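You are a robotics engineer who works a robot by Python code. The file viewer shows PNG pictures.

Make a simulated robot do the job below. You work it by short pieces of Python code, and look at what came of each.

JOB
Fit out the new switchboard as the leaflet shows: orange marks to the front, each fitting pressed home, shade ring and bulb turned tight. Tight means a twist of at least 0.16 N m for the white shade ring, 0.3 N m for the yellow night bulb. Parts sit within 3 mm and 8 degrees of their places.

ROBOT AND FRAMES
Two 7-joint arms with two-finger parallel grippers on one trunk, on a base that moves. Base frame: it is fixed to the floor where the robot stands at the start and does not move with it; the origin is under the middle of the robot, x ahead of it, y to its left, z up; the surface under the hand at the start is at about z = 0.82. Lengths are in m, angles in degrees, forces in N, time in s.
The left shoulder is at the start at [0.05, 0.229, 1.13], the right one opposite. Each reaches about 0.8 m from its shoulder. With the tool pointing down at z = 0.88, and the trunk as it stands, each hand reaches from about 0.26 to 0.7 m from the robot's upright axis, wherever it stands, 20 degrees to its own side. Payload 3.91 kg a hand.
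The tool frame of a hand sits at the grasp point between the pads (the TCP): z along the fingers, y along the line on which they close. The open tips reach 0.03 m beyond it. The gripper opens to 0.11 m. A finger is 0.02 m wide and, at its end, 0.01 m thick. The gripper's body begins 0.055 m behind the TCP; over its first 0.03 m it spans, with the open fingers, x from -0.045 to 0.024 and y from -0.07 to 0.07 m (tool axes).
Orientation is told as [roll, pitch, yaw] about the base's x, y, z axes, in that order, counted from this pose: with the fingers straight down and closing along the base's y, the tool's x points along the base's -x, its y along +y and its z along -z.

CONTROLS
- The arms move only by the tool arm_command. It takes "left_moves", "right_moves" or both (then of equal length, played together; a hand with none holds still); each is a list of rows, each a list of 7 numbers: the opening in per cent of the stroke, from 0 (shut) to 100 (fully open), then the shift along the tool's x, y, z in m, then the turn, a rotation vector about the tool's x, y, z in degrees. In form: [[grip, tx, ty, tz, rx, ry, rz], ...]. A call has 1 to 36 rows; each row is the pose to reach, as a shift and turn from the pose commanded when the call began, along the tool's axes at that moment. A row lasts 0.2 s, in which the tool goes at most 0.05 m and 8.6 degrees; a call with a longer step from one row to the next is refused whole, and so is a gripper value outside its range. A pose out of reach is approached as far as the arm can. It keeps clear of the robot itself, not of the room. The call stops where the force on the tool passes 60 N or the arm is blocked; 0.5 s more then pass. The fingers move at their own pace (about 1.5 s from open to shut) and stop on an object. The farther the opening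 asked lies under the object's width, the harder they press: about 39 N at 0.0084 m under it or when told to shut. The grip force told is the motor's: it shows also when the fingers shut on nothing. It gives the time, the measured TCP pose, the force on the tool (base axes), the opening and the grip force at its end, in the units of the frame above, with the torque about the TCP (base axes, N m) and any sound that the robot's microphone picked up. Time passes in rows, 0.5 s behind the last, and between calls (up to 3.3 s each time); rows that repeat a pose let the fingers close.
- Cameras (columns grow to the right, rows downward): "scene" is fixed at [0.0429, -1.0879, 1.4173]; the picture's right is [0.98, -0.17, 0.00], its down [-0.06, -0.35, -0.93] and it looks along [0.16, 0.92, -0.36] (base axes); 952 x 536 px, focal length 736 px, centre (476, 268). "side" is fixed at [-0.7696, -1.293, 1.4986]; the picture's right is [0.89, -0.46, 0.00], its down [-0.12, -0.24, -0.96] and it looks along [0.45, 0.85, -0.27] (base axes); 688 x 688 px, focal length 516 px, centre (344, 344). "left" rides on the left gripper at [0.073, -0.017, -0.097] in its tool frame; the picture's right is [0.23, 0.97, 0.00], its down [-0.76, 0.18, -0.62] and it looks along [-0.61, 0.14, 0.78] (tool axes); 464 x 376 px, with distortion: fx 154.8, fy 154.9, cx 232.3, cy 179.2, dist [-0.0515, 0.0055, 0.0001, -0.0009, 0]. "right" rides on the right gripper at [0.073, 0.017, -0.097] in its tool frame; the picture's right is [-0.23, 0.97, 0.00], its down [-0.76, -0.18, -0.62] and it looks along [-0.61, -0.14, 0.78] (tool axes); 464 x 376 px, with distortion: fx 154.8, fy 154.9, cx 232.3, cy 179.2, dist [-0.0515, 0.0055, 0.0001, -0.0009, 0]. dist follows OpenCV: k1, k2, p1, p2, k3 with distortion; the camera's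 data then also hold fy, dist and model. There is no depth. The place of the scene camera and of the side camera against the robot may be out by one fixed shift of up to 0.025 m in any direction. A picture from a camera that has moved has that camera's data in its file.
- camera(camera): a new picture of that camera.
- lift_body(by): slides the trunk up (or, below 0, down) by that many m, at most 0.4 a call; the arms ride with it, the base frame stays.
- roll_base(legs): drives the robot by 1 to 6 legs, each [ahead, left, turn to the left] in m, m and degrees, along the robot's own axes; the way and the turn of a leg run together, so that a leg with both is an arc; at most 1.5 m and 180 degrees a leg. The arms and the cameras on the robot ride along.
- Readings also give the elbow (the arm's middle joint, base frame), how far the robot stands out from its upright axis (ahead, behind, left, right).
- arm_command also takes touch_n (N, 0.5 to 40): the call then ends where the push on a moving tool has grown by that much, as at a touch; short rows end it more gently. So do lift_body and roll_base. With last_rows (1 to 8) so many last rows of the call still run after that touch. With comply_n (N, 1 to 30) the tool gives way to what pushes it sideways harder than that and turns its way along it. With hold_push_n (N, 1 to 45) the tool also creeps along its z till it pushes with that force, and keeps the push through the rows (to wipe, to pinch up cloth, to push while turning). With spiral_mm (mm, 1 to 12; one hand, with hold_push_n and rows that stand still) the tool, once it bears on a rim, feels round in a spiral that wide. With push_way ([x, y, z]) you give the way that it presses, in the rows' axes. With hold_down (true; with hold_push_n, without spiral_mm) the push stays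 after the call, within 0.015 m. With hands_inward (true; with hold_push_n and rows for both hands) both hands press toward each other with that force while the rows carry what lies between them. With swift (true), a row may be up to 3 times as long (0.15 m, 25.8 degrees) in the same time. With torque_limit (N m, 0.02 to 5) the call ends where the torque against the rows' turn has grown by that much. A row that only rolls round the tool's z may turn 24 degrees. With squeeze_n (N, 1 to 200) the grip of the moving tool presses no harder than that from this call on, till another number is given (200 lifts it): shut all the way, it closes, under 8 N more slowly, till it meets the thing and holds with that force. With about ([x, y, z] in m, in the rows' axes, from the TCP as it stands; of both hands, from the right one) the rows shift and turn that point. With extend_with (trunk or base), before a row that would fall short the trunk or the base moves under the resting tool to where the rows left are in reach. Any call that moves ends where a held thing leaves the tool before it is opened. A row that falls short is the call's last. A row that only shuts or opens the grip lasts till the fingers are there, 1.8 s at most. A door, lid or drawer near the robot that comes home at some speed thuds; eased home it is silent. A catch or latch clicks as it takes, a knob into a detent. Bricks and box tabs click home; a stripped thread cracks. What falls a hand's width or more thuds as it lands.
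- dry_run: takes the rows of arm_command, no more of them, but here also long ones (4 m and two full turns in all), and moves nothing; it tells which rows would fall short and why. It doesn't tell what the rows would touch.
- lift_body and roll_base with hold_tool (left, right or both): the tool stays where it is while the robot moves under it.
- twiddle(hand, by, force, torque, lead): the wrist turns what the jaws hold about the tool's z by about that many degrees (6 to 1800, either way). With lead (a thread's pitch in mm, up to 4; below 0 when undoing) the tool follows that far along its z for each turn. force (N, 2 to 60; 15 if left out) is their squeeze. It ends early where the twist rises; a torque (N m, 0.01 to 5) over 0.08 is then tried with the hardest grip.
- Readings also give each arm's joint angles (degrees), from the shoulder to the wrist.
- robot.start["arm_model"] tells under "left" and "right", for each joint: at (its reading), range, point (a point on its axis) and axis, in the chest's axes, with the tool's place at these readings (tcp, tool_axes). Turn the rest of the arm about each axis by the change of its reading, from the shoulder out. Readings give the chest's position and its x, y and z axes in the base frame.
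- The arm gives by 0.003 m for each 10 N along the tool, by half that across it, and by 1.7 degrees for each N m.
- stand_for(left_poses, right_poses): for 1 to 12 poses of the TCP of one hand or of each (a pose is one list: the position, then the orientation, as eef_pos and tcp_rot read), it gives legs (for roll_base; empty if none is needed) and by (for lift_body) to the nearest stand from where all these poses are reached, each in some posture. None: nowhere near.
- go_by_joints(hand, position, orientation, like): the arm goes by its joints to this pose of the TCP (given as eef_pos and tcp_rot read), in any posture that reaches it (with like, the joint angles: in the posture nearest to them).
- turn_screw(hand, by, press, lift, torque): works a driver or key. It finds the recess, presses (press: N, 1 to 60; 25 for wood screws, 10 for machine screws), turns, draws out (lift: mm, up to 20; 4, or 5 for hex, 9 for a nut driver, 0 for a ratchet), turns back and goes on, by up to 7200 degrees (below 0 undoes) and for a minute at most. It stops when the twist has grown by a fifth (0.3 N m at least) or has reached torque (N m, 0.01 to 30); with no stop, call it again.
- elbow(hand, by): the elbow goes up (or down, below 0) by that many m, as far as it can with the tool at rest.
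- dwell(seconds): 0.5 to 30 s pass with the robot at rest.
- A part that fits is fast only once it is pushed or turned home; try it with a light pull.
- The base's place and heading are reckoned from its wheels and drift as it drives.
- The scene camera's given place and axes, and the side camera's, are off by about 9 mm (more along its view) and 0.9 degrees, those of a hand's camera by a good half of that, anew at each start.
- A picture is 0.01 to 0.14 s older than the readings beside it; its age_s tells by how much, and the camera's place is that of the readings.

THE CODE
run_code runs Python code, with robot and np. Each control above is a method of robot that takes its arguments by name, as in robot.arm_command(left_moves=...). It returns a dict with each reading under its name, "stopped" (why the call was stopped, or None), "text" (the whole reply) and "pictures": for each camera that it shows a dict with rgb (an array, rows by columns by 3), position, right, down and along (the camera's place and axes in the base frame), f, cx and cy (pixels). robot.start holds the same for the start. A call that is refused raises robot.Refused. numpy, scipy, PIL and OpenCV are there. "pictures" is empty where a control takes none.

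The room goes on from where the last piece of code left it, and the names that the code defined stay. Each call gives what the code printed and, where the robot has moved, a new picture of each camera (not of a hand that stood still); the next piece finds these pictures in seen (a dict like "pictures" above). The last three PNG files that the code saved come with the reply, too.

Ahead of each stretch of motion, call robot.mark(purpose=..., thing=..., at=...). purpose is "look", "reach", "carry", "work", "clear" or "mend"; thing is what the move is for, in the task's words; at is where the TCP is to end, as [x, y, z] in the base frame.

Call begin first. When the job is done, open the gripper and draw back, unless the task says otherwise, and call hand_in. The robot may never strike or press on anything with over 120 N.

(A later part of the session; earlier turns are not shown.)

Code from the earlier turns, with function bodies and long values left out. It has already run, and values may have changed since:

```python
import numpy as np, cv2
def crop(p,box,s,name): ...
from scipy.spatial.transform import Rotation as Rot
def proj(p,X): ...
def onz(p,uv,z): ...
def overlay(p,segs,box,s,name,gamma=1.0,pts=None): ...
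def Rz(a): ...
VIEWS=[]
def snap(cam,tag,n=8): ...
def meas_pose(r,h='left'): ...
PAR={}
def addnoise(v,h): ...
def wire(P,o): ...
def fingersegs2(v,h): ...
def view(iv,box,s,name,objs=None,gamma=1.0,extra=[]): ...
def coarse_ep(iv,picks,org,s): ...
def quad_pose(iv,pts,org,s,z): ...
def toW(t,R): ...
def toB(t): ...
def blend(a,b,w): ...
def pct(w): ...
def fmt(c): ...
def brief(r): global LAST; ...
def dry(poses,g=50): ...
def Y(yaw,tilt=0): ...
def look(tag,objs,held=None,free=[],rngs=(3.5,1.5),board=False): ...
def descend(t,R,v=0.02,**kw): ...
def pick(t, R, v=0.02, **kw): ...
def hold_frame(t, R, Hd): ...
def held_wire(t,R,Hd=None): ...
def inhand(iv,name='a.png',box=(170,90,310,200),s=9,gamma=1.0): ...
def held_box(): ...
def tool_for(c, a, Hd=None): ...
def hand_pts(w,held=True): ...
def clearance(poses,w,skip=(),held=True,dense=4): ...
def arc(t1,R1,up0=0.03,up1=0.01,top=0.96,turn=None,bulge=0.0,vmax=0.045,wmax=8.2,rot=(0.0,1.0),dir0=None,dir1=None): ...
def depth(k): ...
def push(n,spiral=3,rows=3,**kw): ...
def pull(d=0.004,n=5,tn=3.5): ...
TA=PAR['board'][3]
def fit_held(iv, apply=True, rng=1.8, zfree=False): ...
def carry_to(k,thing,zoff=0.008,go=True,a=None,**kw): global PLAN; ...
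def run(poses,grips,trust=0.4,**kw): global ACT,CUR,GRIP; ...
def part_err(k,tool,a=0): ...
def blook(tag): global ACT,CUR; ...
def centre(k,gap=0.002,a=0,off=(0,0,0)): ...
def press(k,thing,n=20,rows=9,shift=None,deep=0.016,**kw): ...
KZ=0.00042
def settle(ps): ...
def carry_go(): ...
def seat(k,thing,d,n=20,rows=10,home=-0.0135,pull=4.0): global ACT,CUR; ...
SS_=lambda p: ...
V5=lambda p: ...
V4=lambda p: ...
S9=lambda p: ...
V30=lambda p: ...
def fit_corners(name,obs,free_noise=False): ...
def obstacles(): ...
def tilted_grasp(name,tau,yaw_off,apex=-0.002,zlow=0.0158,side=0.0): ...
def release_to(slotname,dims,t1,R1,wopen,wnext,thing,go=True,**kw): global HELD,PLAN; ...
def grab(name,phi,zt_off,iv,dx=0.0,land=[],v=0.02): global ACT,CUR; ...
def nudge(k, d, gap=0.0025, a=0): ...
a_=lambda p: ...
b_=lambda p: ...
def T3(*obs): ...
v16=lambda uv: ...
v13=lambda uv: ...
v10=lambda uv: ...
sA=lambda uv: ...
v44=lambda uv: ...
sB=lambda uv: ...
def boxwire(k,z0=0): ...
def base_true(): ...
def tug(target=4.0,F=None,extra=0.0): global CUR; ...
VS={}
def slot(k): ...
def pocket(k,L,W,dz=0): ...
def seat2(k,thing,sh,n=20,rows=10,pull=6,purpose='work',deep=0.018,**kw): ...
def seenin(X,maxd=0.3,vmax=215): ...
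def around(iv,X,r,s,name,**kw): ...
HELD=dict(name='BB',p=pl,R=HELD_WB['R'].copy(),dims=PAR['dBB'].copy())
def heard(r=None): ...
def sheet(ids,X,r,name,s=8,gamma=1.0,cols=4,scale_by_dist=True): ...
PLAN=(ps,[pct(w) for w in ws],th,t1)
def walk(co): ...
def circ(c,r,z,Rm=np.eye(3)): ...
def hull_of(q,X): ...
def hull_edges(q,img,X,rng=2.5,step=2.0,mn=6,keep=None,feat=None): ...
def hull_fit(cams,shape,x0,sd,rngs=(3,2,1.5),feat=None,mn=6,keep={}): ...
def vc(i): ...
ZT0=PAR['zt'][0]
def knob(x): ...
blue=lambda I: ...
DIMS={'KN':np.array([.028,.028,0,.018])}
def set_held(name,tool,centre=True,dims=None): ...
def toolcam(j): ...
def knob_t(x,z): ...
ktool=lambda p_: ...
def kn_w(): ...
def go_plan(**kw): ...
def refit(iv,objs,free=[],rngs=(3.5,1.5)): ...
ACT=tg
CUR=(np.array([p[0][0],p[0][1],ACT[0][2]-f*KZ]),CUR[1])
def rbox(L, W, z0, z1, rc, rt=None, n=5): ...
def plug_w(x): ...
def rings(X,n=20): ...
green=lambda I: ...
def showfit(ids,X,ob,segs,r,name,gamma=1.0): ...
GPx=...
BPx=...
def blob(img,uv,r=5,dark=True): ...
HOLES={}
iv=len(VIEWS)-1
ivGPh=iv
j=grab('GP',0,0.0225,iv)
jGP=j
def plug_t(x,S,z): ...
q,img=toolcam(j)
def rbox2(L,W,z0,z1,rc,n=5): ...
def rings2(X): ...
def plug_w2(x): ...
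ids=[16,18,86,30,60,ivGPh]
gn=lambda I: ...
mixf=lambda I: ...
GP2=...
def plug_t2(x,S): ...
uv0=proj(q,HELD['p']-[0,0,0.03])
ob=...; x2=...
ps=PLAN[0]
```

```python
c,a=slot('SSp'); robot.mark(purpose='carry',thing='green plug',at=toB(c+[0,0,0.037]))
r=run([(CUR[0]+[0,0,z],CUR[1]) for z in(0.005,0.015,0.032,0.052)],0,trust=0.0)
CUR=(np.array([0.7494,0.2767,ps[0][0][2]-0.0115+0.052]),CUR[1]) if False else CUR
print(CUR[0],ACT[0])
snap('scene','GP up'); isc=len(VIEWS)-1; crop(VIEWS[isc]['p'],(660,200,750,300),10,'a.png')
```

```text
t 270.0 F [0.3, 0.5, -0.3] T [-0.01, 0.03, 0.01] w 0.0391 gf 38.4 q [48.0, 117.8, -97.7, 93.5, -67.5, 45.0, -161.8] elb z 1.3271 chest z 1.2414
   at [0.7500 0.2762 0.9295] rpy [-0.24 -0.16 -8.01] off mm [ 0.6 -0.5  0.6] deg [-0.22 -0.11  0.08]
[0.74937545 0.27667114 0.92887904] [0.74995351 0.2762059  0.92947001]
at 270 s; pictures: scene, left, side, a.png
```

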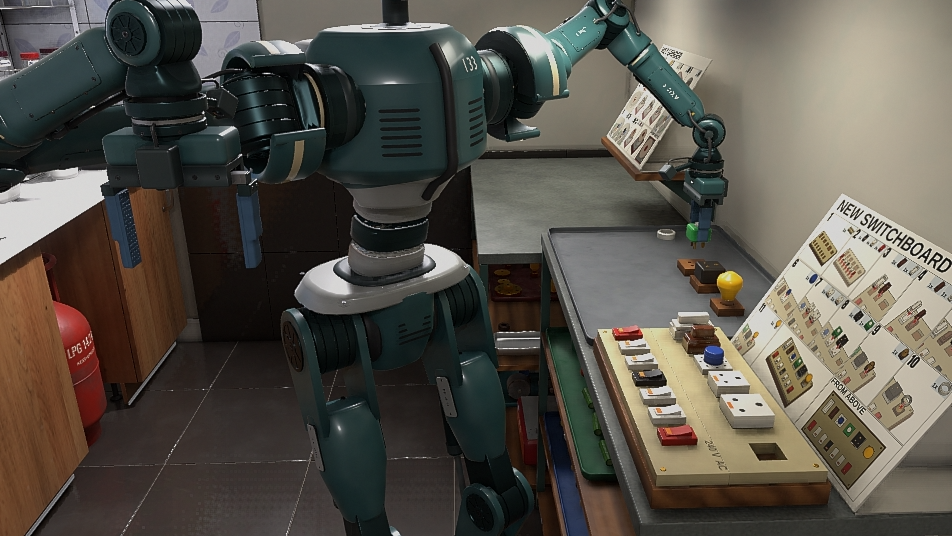

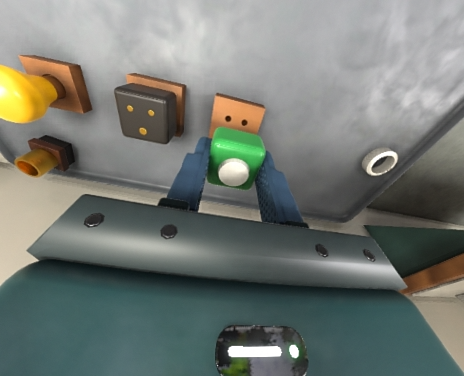

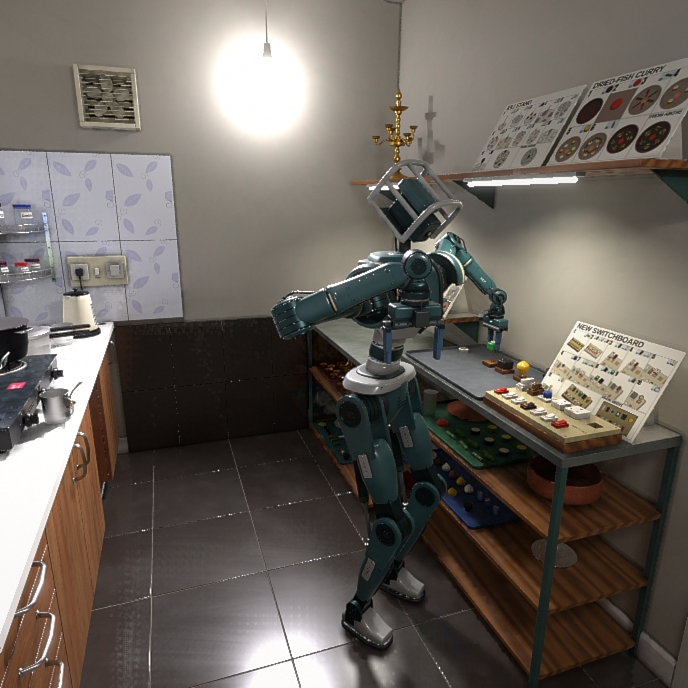

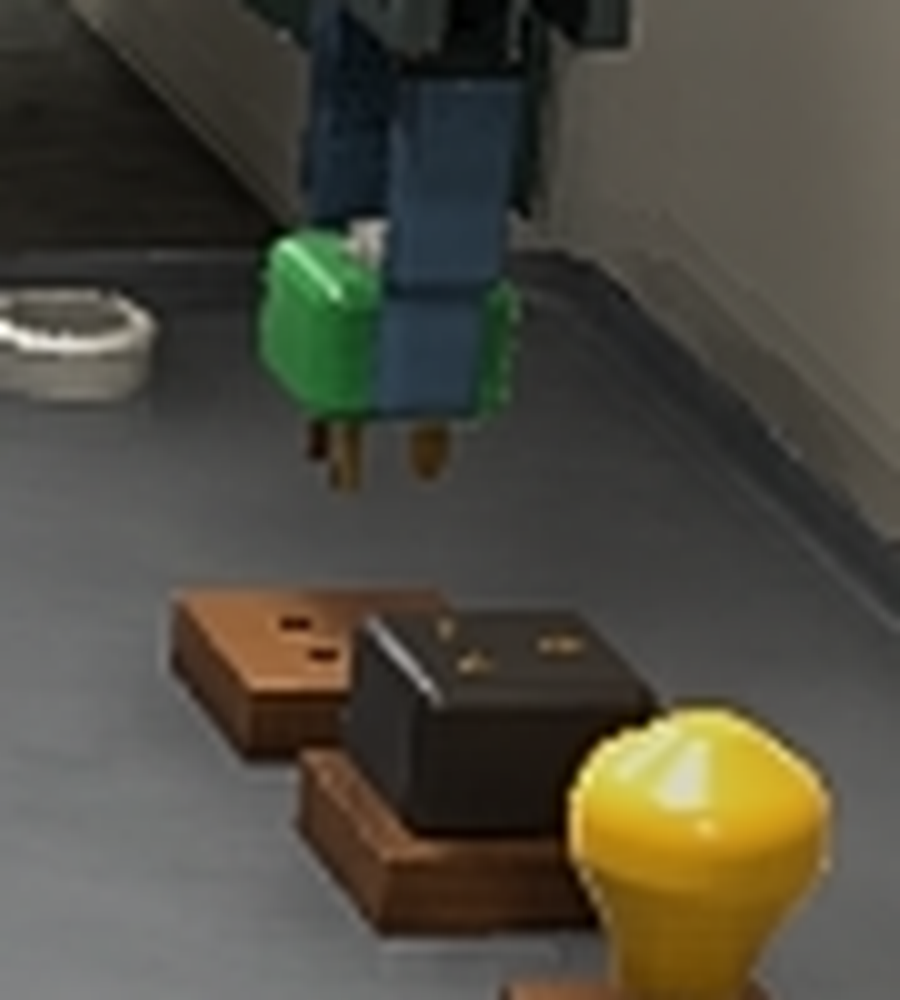

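```python
snap('left','GP up'); iu=len(VIEWS)-1; addnoise(VIEWS[iu],'left'); qq,im=vc(iu)
for uv in((228,118),(244,122)):
    uv=blob(im,uv,5); X=onz(qq,uv,ZT0+0.015); print(np.round(uv,2),np.round(Rz(TA).T@(X-[GP2[0],GP2[1],ZT0])*1000,2))
carry_to('SSp','green plug',go=False,top=1.0,up0=0.005,up1=0.02,bulge=-0.05,zoff=0.008)
iv=carry_go(); d,rv=part_err('SSp',ACT)
def holes_w(k,nm,r=0.003): c,a=slot(k); return [circ(c+Rz(a)@[h[0],h[1],0],r,0) for h in HOLES[nm]]
def pins_w(nm,r=0.0025): p,Rp=hold_frame(*ACT,HELD); return [np.array([p+Rp@[h[0]+dx,h[1],z] for z in(0.001,0.015)]) for h in HOLES[nm] for dx in(-r,r)]
view(iv,(90,70,330,210),5.2,'a.png',objs=['R6'],extra=holes_w('BSp','BS',0.0038)+pocket('SSp',.044,.0405)+rings2(ACT[0]+plug_t2(HELD['p'],GP2[3:])@ACT[1].T))
snap('scene','GP hover'); isc=len(VIEWS)-1; view(isc,(700,345,760,405),16,'b.png',objs=[],extra=holes_w('SSp','SS')+pins_w('SS'))
```

```text
[227.71 118.26] [-8.86 -9.72 15.  ]
[243.97 122.21] [-8.9   9.39 15.  ]
18 {'R4': (8.0, 17), 'R3': (22.0, 17), 'R5': (23.2, 17), 'board': (27.0, 17), 'R2': (38.6, 13)} every row is in reach
t 274.4 F [0.4, -0.6, -0.6] T [0.01, -0.01, 0.0] w 0.0391 gf 38.8 q [54.4, 39.7, -58.5, 92.3, -116.7, 97.1, -83.6] elb z 1.1072 chest z 1.2445
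   at [0.5472 -0.2522 0.9461] rpy [-0.1  -0.1  -8.34] off mm [ 1.2 -0.7 -0. ] deg [-0.1   0.04 -0.23]
view 124 {'B': 4, 'R6': 16} (20, 0.37) noise mm [-2.   0.7 -0.8] deg [ 0.    0.03 -0.05]
   part vs SSp mm [-0.87 -0.18  7.14] deg [-0.1   0.06 -0.27]
at 274 s; pictures: scene, left, side, a.png, b.png
```

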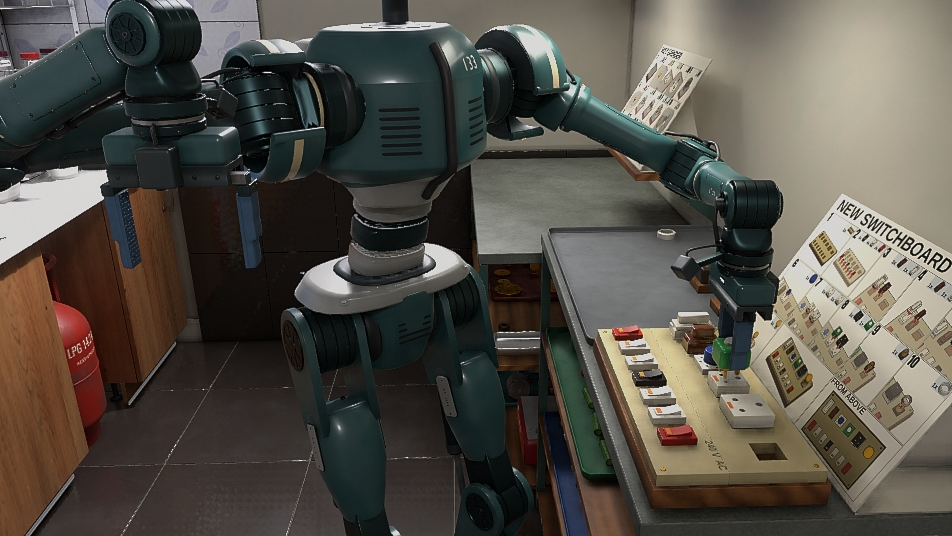

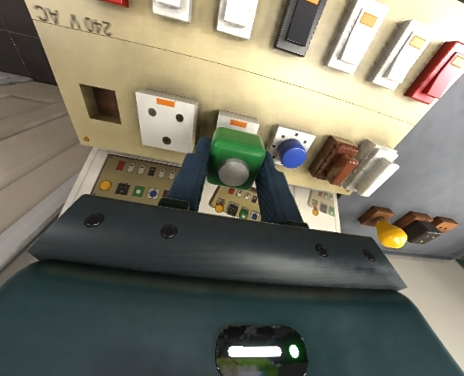

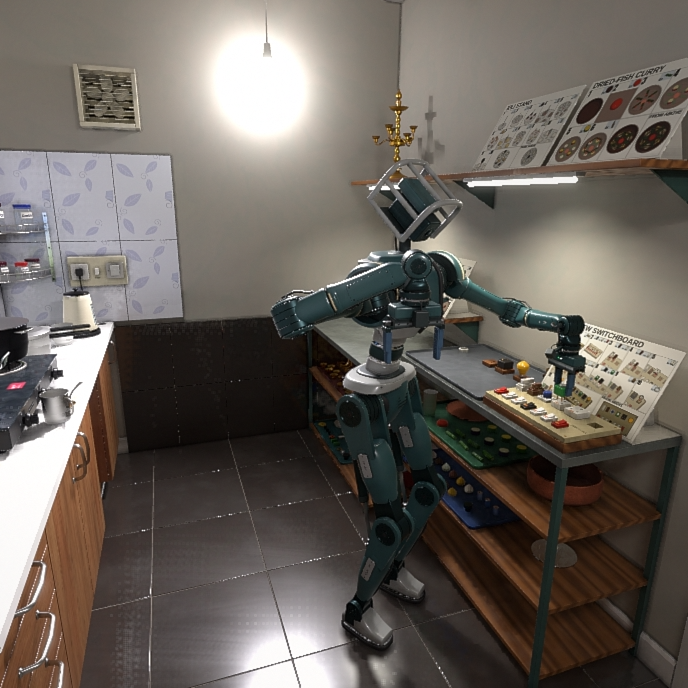

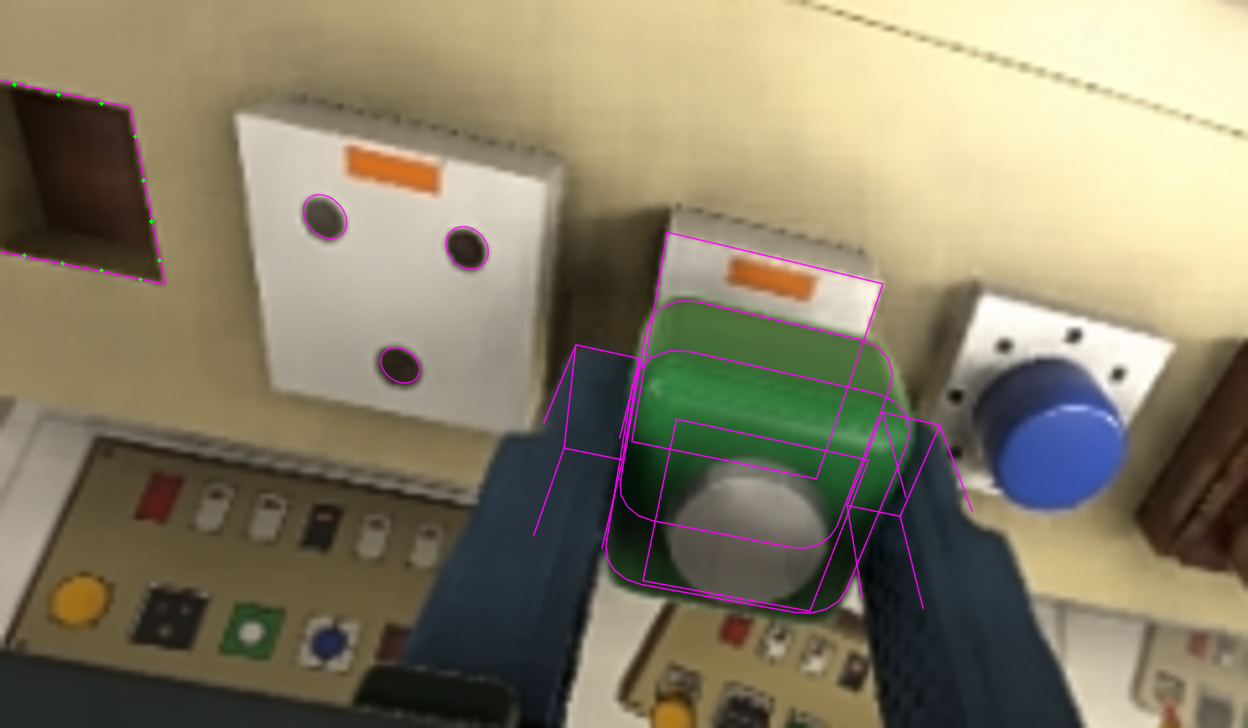

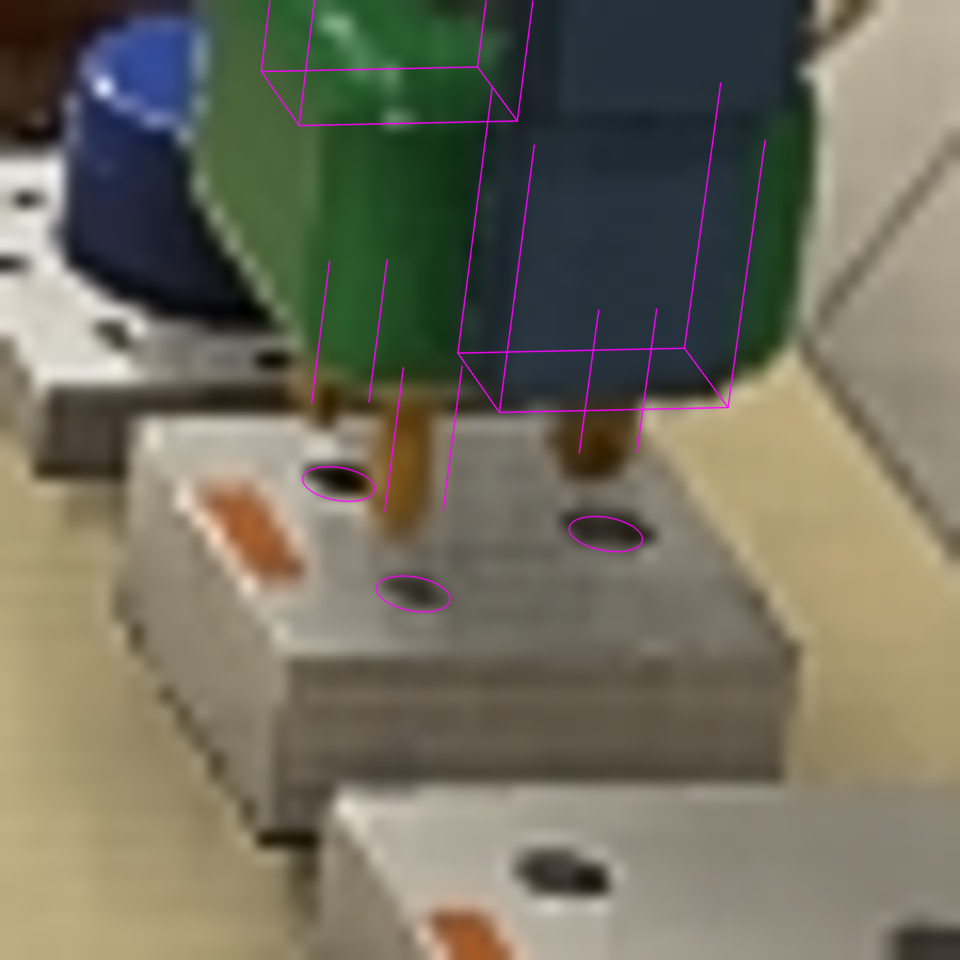

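```python
VS['SSp']=('R4',(0.00125,0.0002,0.019),0)
centre('SSp',gap=0.0045); iv=blook('SSp centred'); d,rv=part_err('SSp',ACT)
def holes_w(k,nm,r=0.003): c,a=slot(k); return [circ(c+[0,0,0.019]+Rz(a)@[h[0],h[1],0],r,0) for h in HOLES[nm]]
def pins_w(nm,r=0.0025,dx0=-0.00125): p,Rp=hold_frame(*ACT,HELD); return [np.array([p+Rp@[h[0]+dx+dx0,h[1],z] for z in(0.0,0.015)]) for h in HOLES[nm] for dx in(-r,r)]
snap('scene','GP hover'); isc=len(VIEWS)-1; view(isc,(705,355,750,400),22,'b.png',objs=[],extra=holes_w('R4','SS')+pins_w('SS'))
```

```text
t 274.9 F [0.0, -0.1, 0.4] T [-0.02, 0.0, 0.02] w 0.0391 gf 38.9 q [54.3, 39.6, -58.6, 91.7, -116.8, 96.7, -84.1] elb z 1.1055 chest z 1.2445
   at [0.5489 -0.2522 0.9434] rpy [-0.12 -0.07 -8.35] off mm [ 1.5 -0.7  0.8] deg [-0.09  0.07 -0.21]
view 126 {'B': 4, 'R6': 16} (20, 0.33) noise mm [-1.6  0.5 -0.5] deg [ 0.    0.02 -0.04]
   part vs SSp mm [-0.12 -0.27  4.8 ] deg [-0.12  0.08 -0.28]
at 275 s; pictures: scene, side, b.png
```

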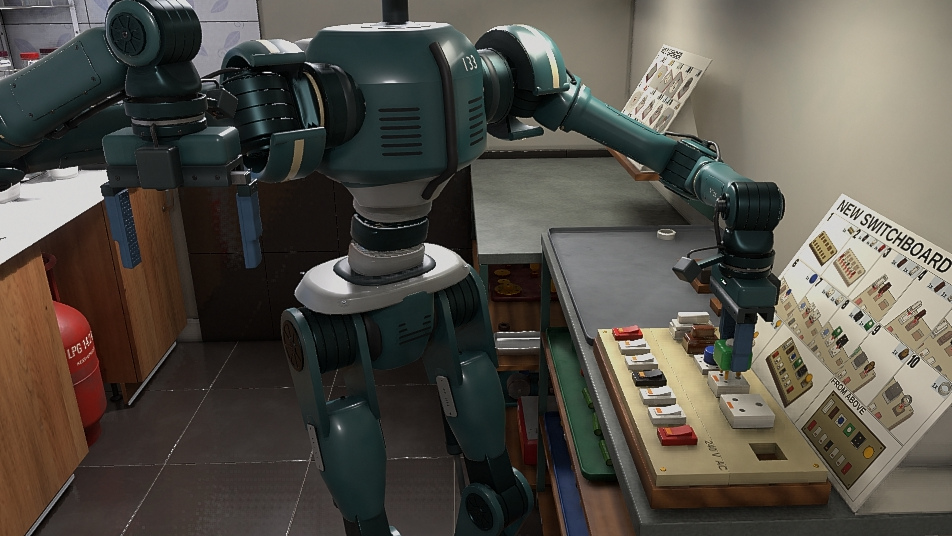

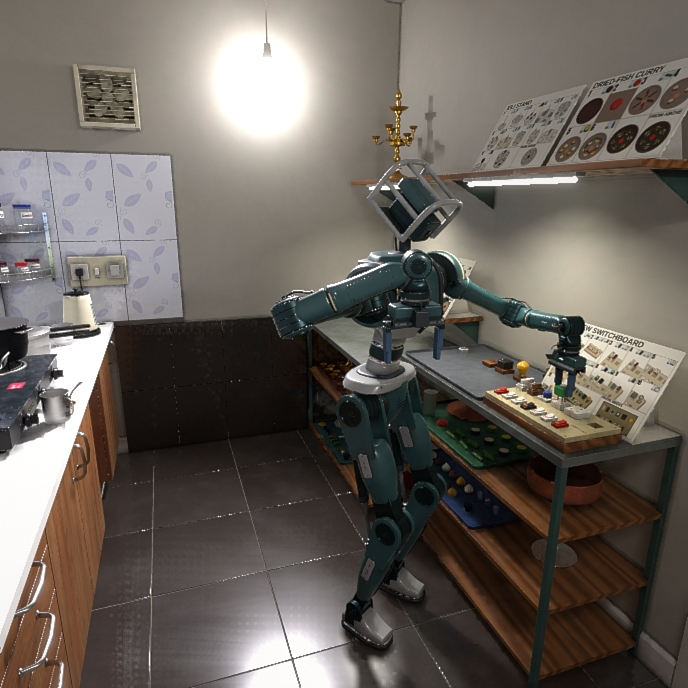

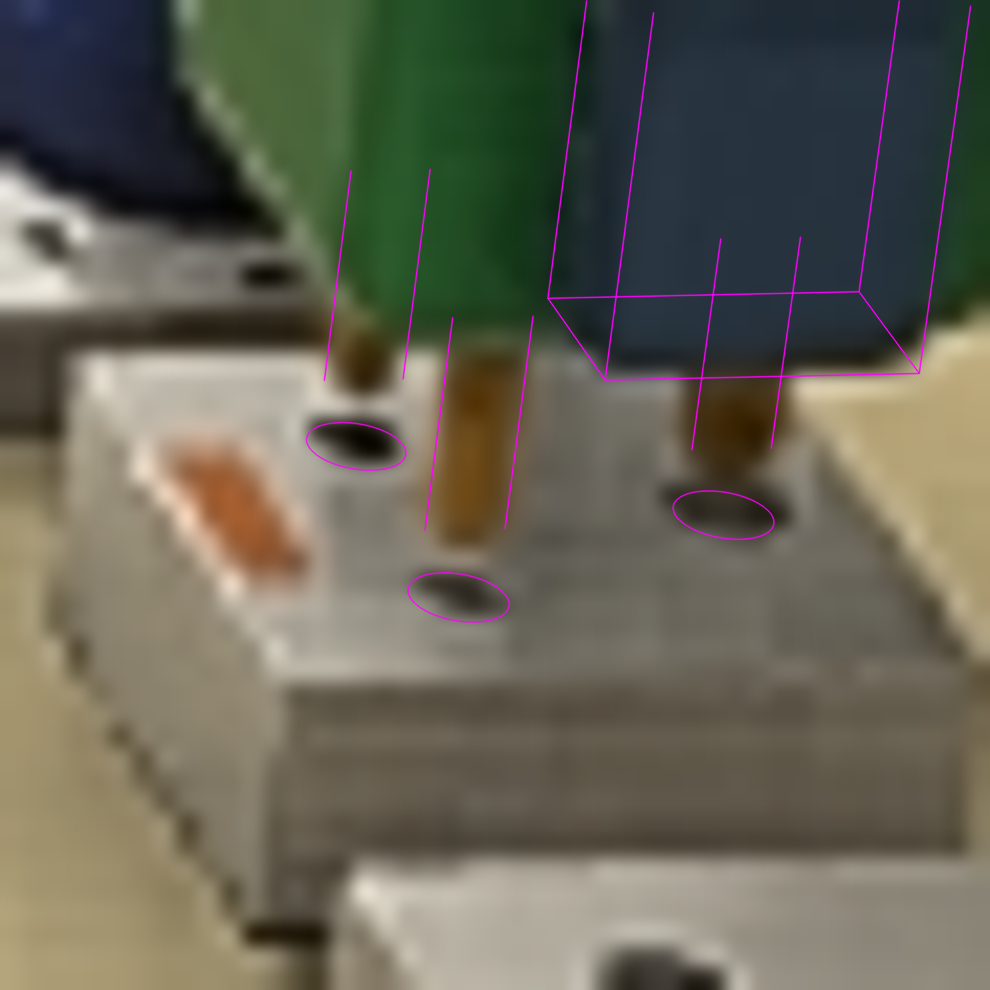

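```python
r,iv,d,f=seat2('SSp','green plug',(0.0001,0.0006),n=12,rows=10,pull=0,squeeze_n=15,deep=0.019)
snap('scene','GP in'); isc=len(VIEWS)-1; view(isc,(700,350,760,405),16,'b.png',objs=[],extra=pocket('R4',.044,.0405,0.019))
```

```text
t 277.1 F [-0.7, 1.5, 12.0] T [0.11, -0.01, -0.01] w 0.0397 gf 17.0 q [52.7, 39.3, -59.7, 90.2, -118.2, 94.0, -84.9] elb z 1.0971 chest z 1.244 left_mean force: [0.12, 0.49, 6.86] heard: snap
   at [0.5487 -0.2509 0.9226] rpy [-0.19 -0.18 -8.37] off mm [  1.3   0.3 -20.4] deg [-0.17 -0.04 -0.19]
view 128 {'B': 4, 'R6': 16} (20, 0.24) noise mm [-1.2 -0.5  0.1] deg [-0.05  0.01 -0.02]
   part vs SSp mm [  0.25   0.07 -15.41] deg [-0.25 -0.05 -0.28]
at 277 s; pictures: scene, left, side, b.png
```

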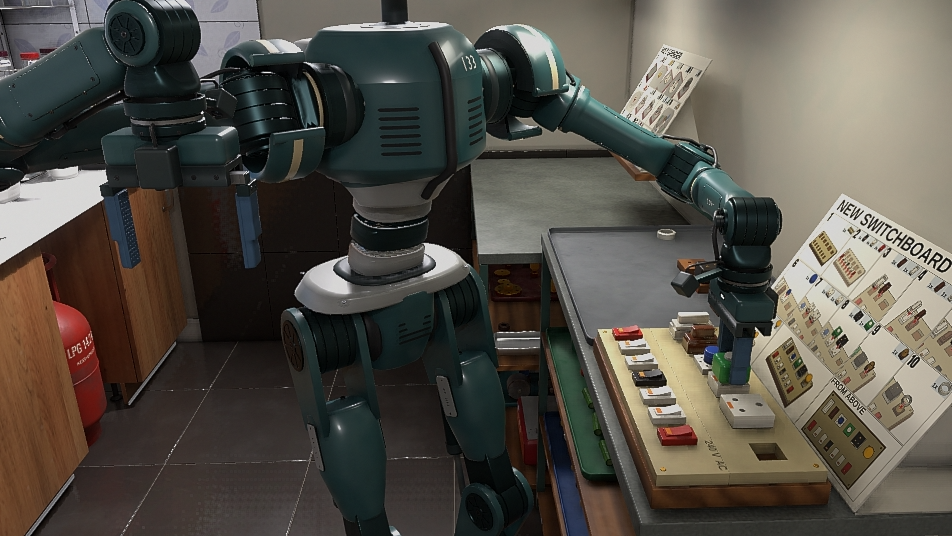

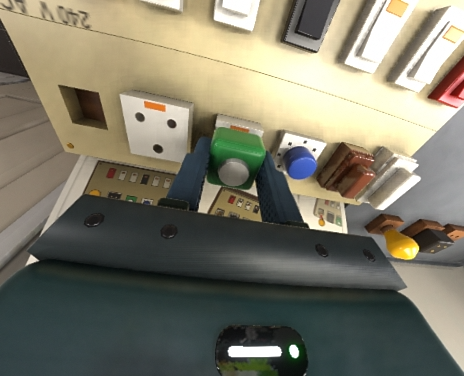

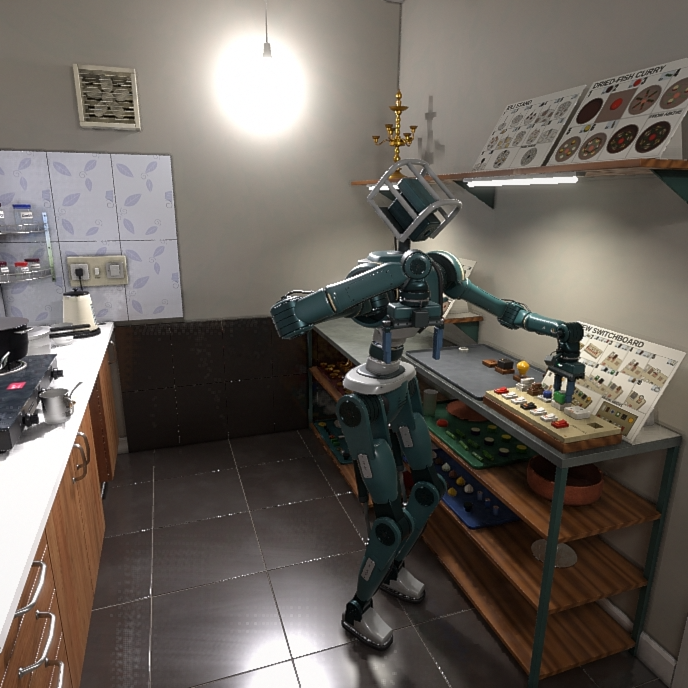

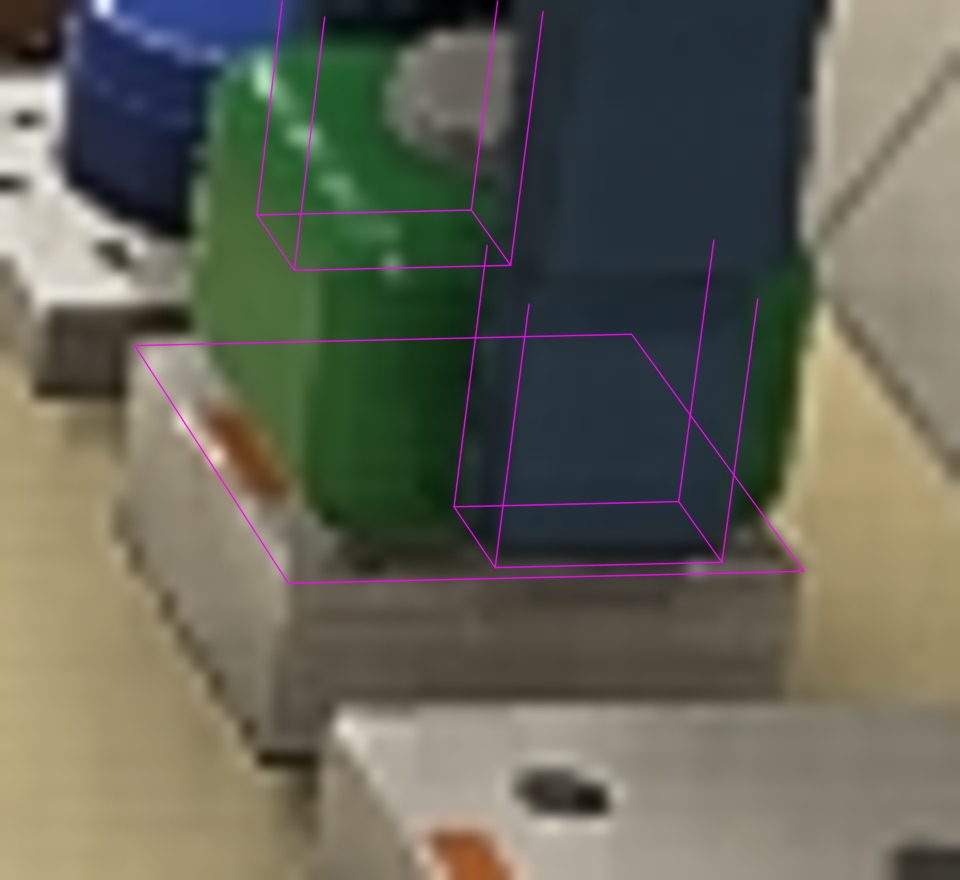

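```python
f,rise=tug(4,F=r['left_force'][2]); print(heard()); dGP=d
p=PAR['BP']; t1=np.array([p[0],p[1],ZT0+0.022+0.03+0.045])
if not heard():
    release_to('R4',(.044,.0405,.053),t1,Y(p[2]),0.050,0.064,'black plug',go=False,top=0.99,up0=0.035,turn=0,bulge=-0.05)
    print(dry(PLAN[0]+[(t1-[0,0,0.045],Y(p[2]))]))
```

```text
t 277.8 F [2.0, -1.7, 0.8] T [-0.05, -0.11, -0.01] w 0.0397 gf 16.9 q [52.8, 39.4, -59.8, 90.5, -118.2, 94.1, -84.6] elb z 1.0971 chest z 1.2445
   at [0.5486 -0.2511 0.9226] rpy [-0.15 -0.27 -8.4 ] off mm [ 1.1  0.3 -1.8] deg [-0.11 -0.13 -0.19]
   pull 0.8 N, rose 0.0 mm
[]
16 {'R4': (3.6, 1), 'R3': (5.6, 0), 'R5': (11.2, 0), 'BP': (19.7, 15), 'board': (28.2, 0)} every row is in reach
every row is in reach
at 278 s; pictures: scene, side
```

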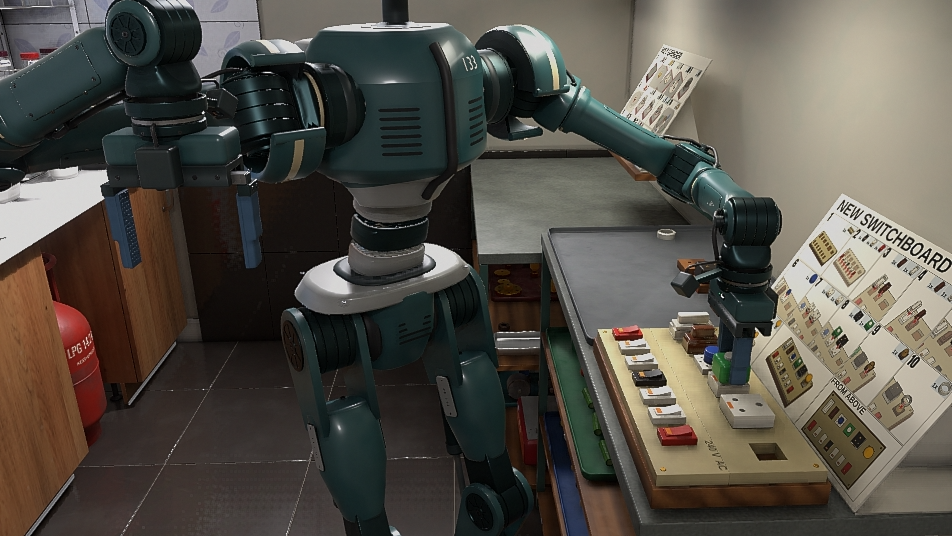

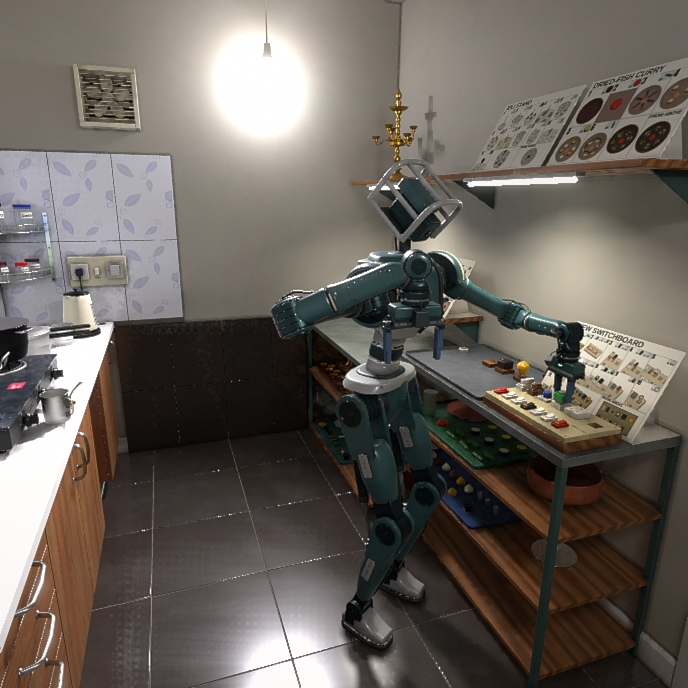

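```python
def more_pull(dz=0.0012,lat=(0,0)):
    global CUR
    p=(CUR[0]+[lat[0],lat[1],dz],CUR[1]); z0=toW(*meas_pose(LAST))[0][2]
    r=run([p,p,p],0,trust=0.0); f=r['left_force'][2]; print('   pull',f,'rose',round((ACT[0][2]-z0)*1000,2),heard())
    CUR=(np.array([p[0][0],p[0][1],ACT[0][2]-f*KZ]),CUR[1]); return f
f=more_pull(0.0014,(0.0002,-0.0002))
if not heard() and f<-1:
    p=PAR['BP']
    release_to('R4',(.044,.0405,.053),t1,Y(p[2]),0.050,0.064,'black plug',go=False,top=0.99,up0=0.035,turn=0,bulge=-0.05)
    go_plan(squeeze_n=200); print(heard())
    snap('left','BP hover'); iv=len(VIEWS)-1; addnoise(VIEWS[iv],'left'); ivBPh=iv
    ids=[55,49,44,45,ivGPh,jGP,iu,iv]
    BP2,ob=hull_fit([vc(i) for i in ids],plug_w2,[*BPx[:3],.048,.046,.015,.048,.004],[.003,.003,1,.003,.003,.003,.003,.002],rngs=(2.5,1.5,1.5),mn=15)
    showfit(ids,np.r_[BPx[:2],0.858],ob,rings2(plug_w2(BP2)),0.045,'b.png',0.6)
```

```text
t 278.5 F [2.1, -1.2, -3.9] T [-0.05, -0.08, -0.02] w 0.0397 gf 16.9 q [52.8, 39.4, -59.8, 90.6, -118.2, 94.1, -84.5] elb z 1.0971 chest z 1.2446 left_mean force: [1.68, -1.55, -3.35]
   at [0.5486 -0.2510 0.9226] rpy [-0.15 -0.27 -8.4 ] off mm [ 0.9  0.5 -1.1] deg [-0.1  -0.12 -0.17]
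   pull -3.9 rose 0.0 []
16 {'R4': (3.7, 1), 'R3': (5.8, 0), 'R5': (12.8, 0), 'BP': (19.7, 15), 'board': (30.2, 0)} every row is in reach
t 283.5 F [1.3, 0.5, -0.8] T [-0.02, 0.02, 0.0] w 0.0637 gf 0.1 q [35.8, 112.3, -82.1, 101.5, -76.2, 44.6, -141.6] elb z 1.3249 chest z 1.2444
   at [0.7367 0.1853 0.9256] rpy [-0.03 -0.08 -8.01] off mm [ 0.2 -1.2  3.5] deg [-0.04 -0.07  0.1 ]
[]
fit [0.73655, 0.18708, -7.77957, 0.04722, 0.04735, 0.01506, 0.04797, 0.00466] n [135, 93, 91, 93, 97, 131, 91, 91] med 0.23
at 284 s; pictures: scene, left, side, x.png, b.png
```

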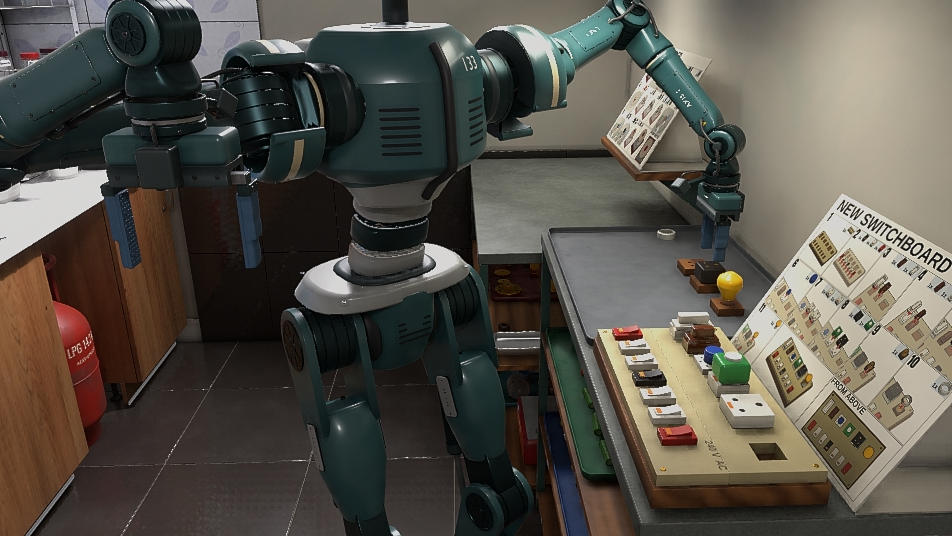

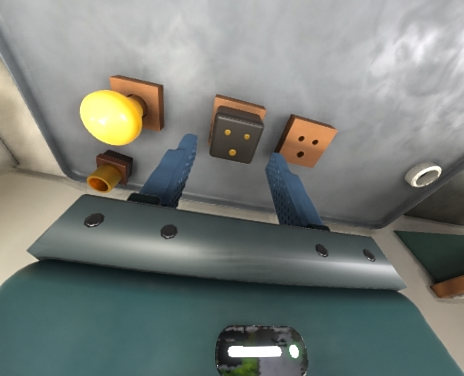

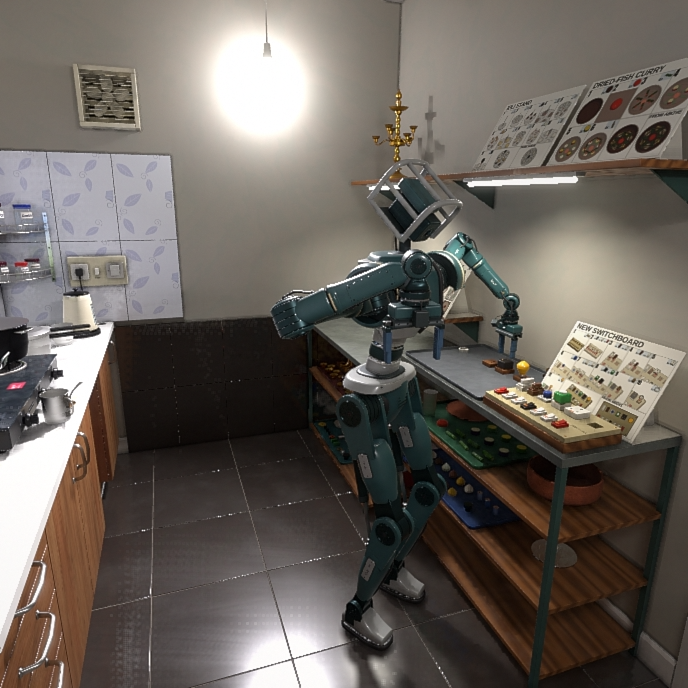

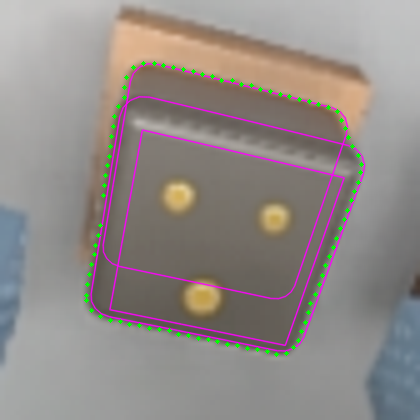

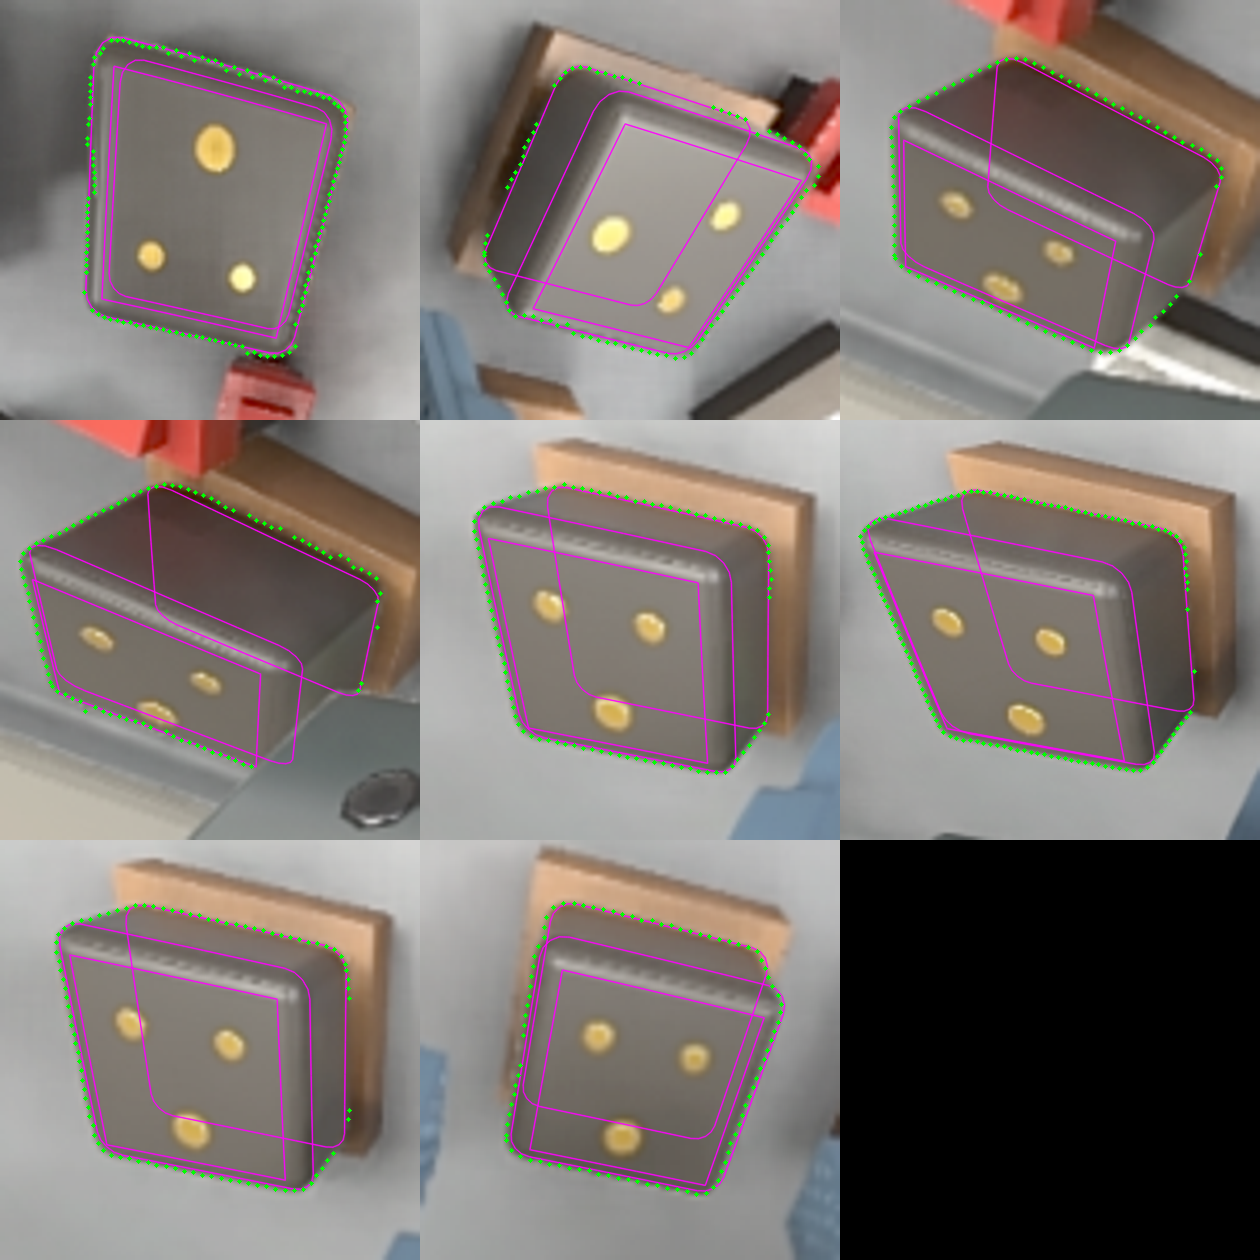

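```python
PAR['BP']=np.array([BP2[0],BP2[1]-0.0004,TA]); DIMS['BP']=np.array([.048,.048,.015,.048])
p=PAR['BP']; print(clearance([(np.array([p[0],p[1],ZT0+0.0525]),Y(TA))],0.064))
j=grab('BP',0,0.0225,iv); jBP=j
q,img=toolcam(j); uv0=proj(q,HELD['p']-[0,0,0.03])
x2,ob=hull_fit([(q,img)],lambda x:plug_t2(x,BP2[3:]),[HELD['p'][0],0,HELD['p'][2]],[.002,.0003,0.001],rngs=(3,2,1.5),mn=12,keep={0:lambda p_:abs((p_-uv0)@np.array([0.97,0.23]))<22})
overlay(q,rings2(plug_t2(x2,BP2[3:])),(170,100,310,210),9,'a.png',0.7,list(ob[0]))
if abs(LAST['left_gripper_width']-0.047)<0.002:
    c,a=slot('BSp'); robot.mark(purpose='carry',thing='black plug',at=toB(c+[0,0,0.037]))
    r=run([(CUR[0]+[0,0,z],CUR[1]) for z in(0.005,0.015,0.034,0.060)],0,trust=0.0)
    snap('left','BP up'); iu2=len(VIEWS)-1; addnoise(VIEWS[iu2],'left'); crop(VIEWS[iu2]['p'],(190,80,290,160),10,'b.png')
```

```text
{'BP': (7.6, 0), 'BU': (38.8, 0), 'LH': (99.0, 0), 'wall': (100.1, 0), 'rimB': (125.7, 0)}
t 285.5 F [1.2, 0.4, 0.5] T [-0.02, 0.02, -0.04] w 0.0469 gf 39.2 q [33.7, 105.6, -86.1, 96.6, -77.5, 38.6, -141.1] elb z 1.2965 chest z 1.2444 left_mean force: [0.23, -0.68, 0.06]
   at [0.7370 0.1878 0.8761] rpy [ 0.01  0.06 -7.98] off mm [ 0.5  1.1 -1.4] deg [0.02 0.06 0.13]
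held BP [ 0.2  0.  51.6]
fit [0.00029, 0.0, 0.05056] n [44] med 0.1
t 286.8 F [-0.2, 0.4, -0.3] T [-0.04, 0.04, 0.03] w 0.0469 gf 38.7 q [35.2, 113.7, -80.8, 102.1, -74.9, 45.5, -142.6] elb z 1.331 chest z 1.2444
   at [0.7376 0.1873 0.9356] rpy [-0.04  0.1  -8.06] off mm [ 0.8 -0.1 -1. ] deg [-0.03  0.1   0.03]
at 287 s; pictures: scene, left, side, a.png, b.png
```

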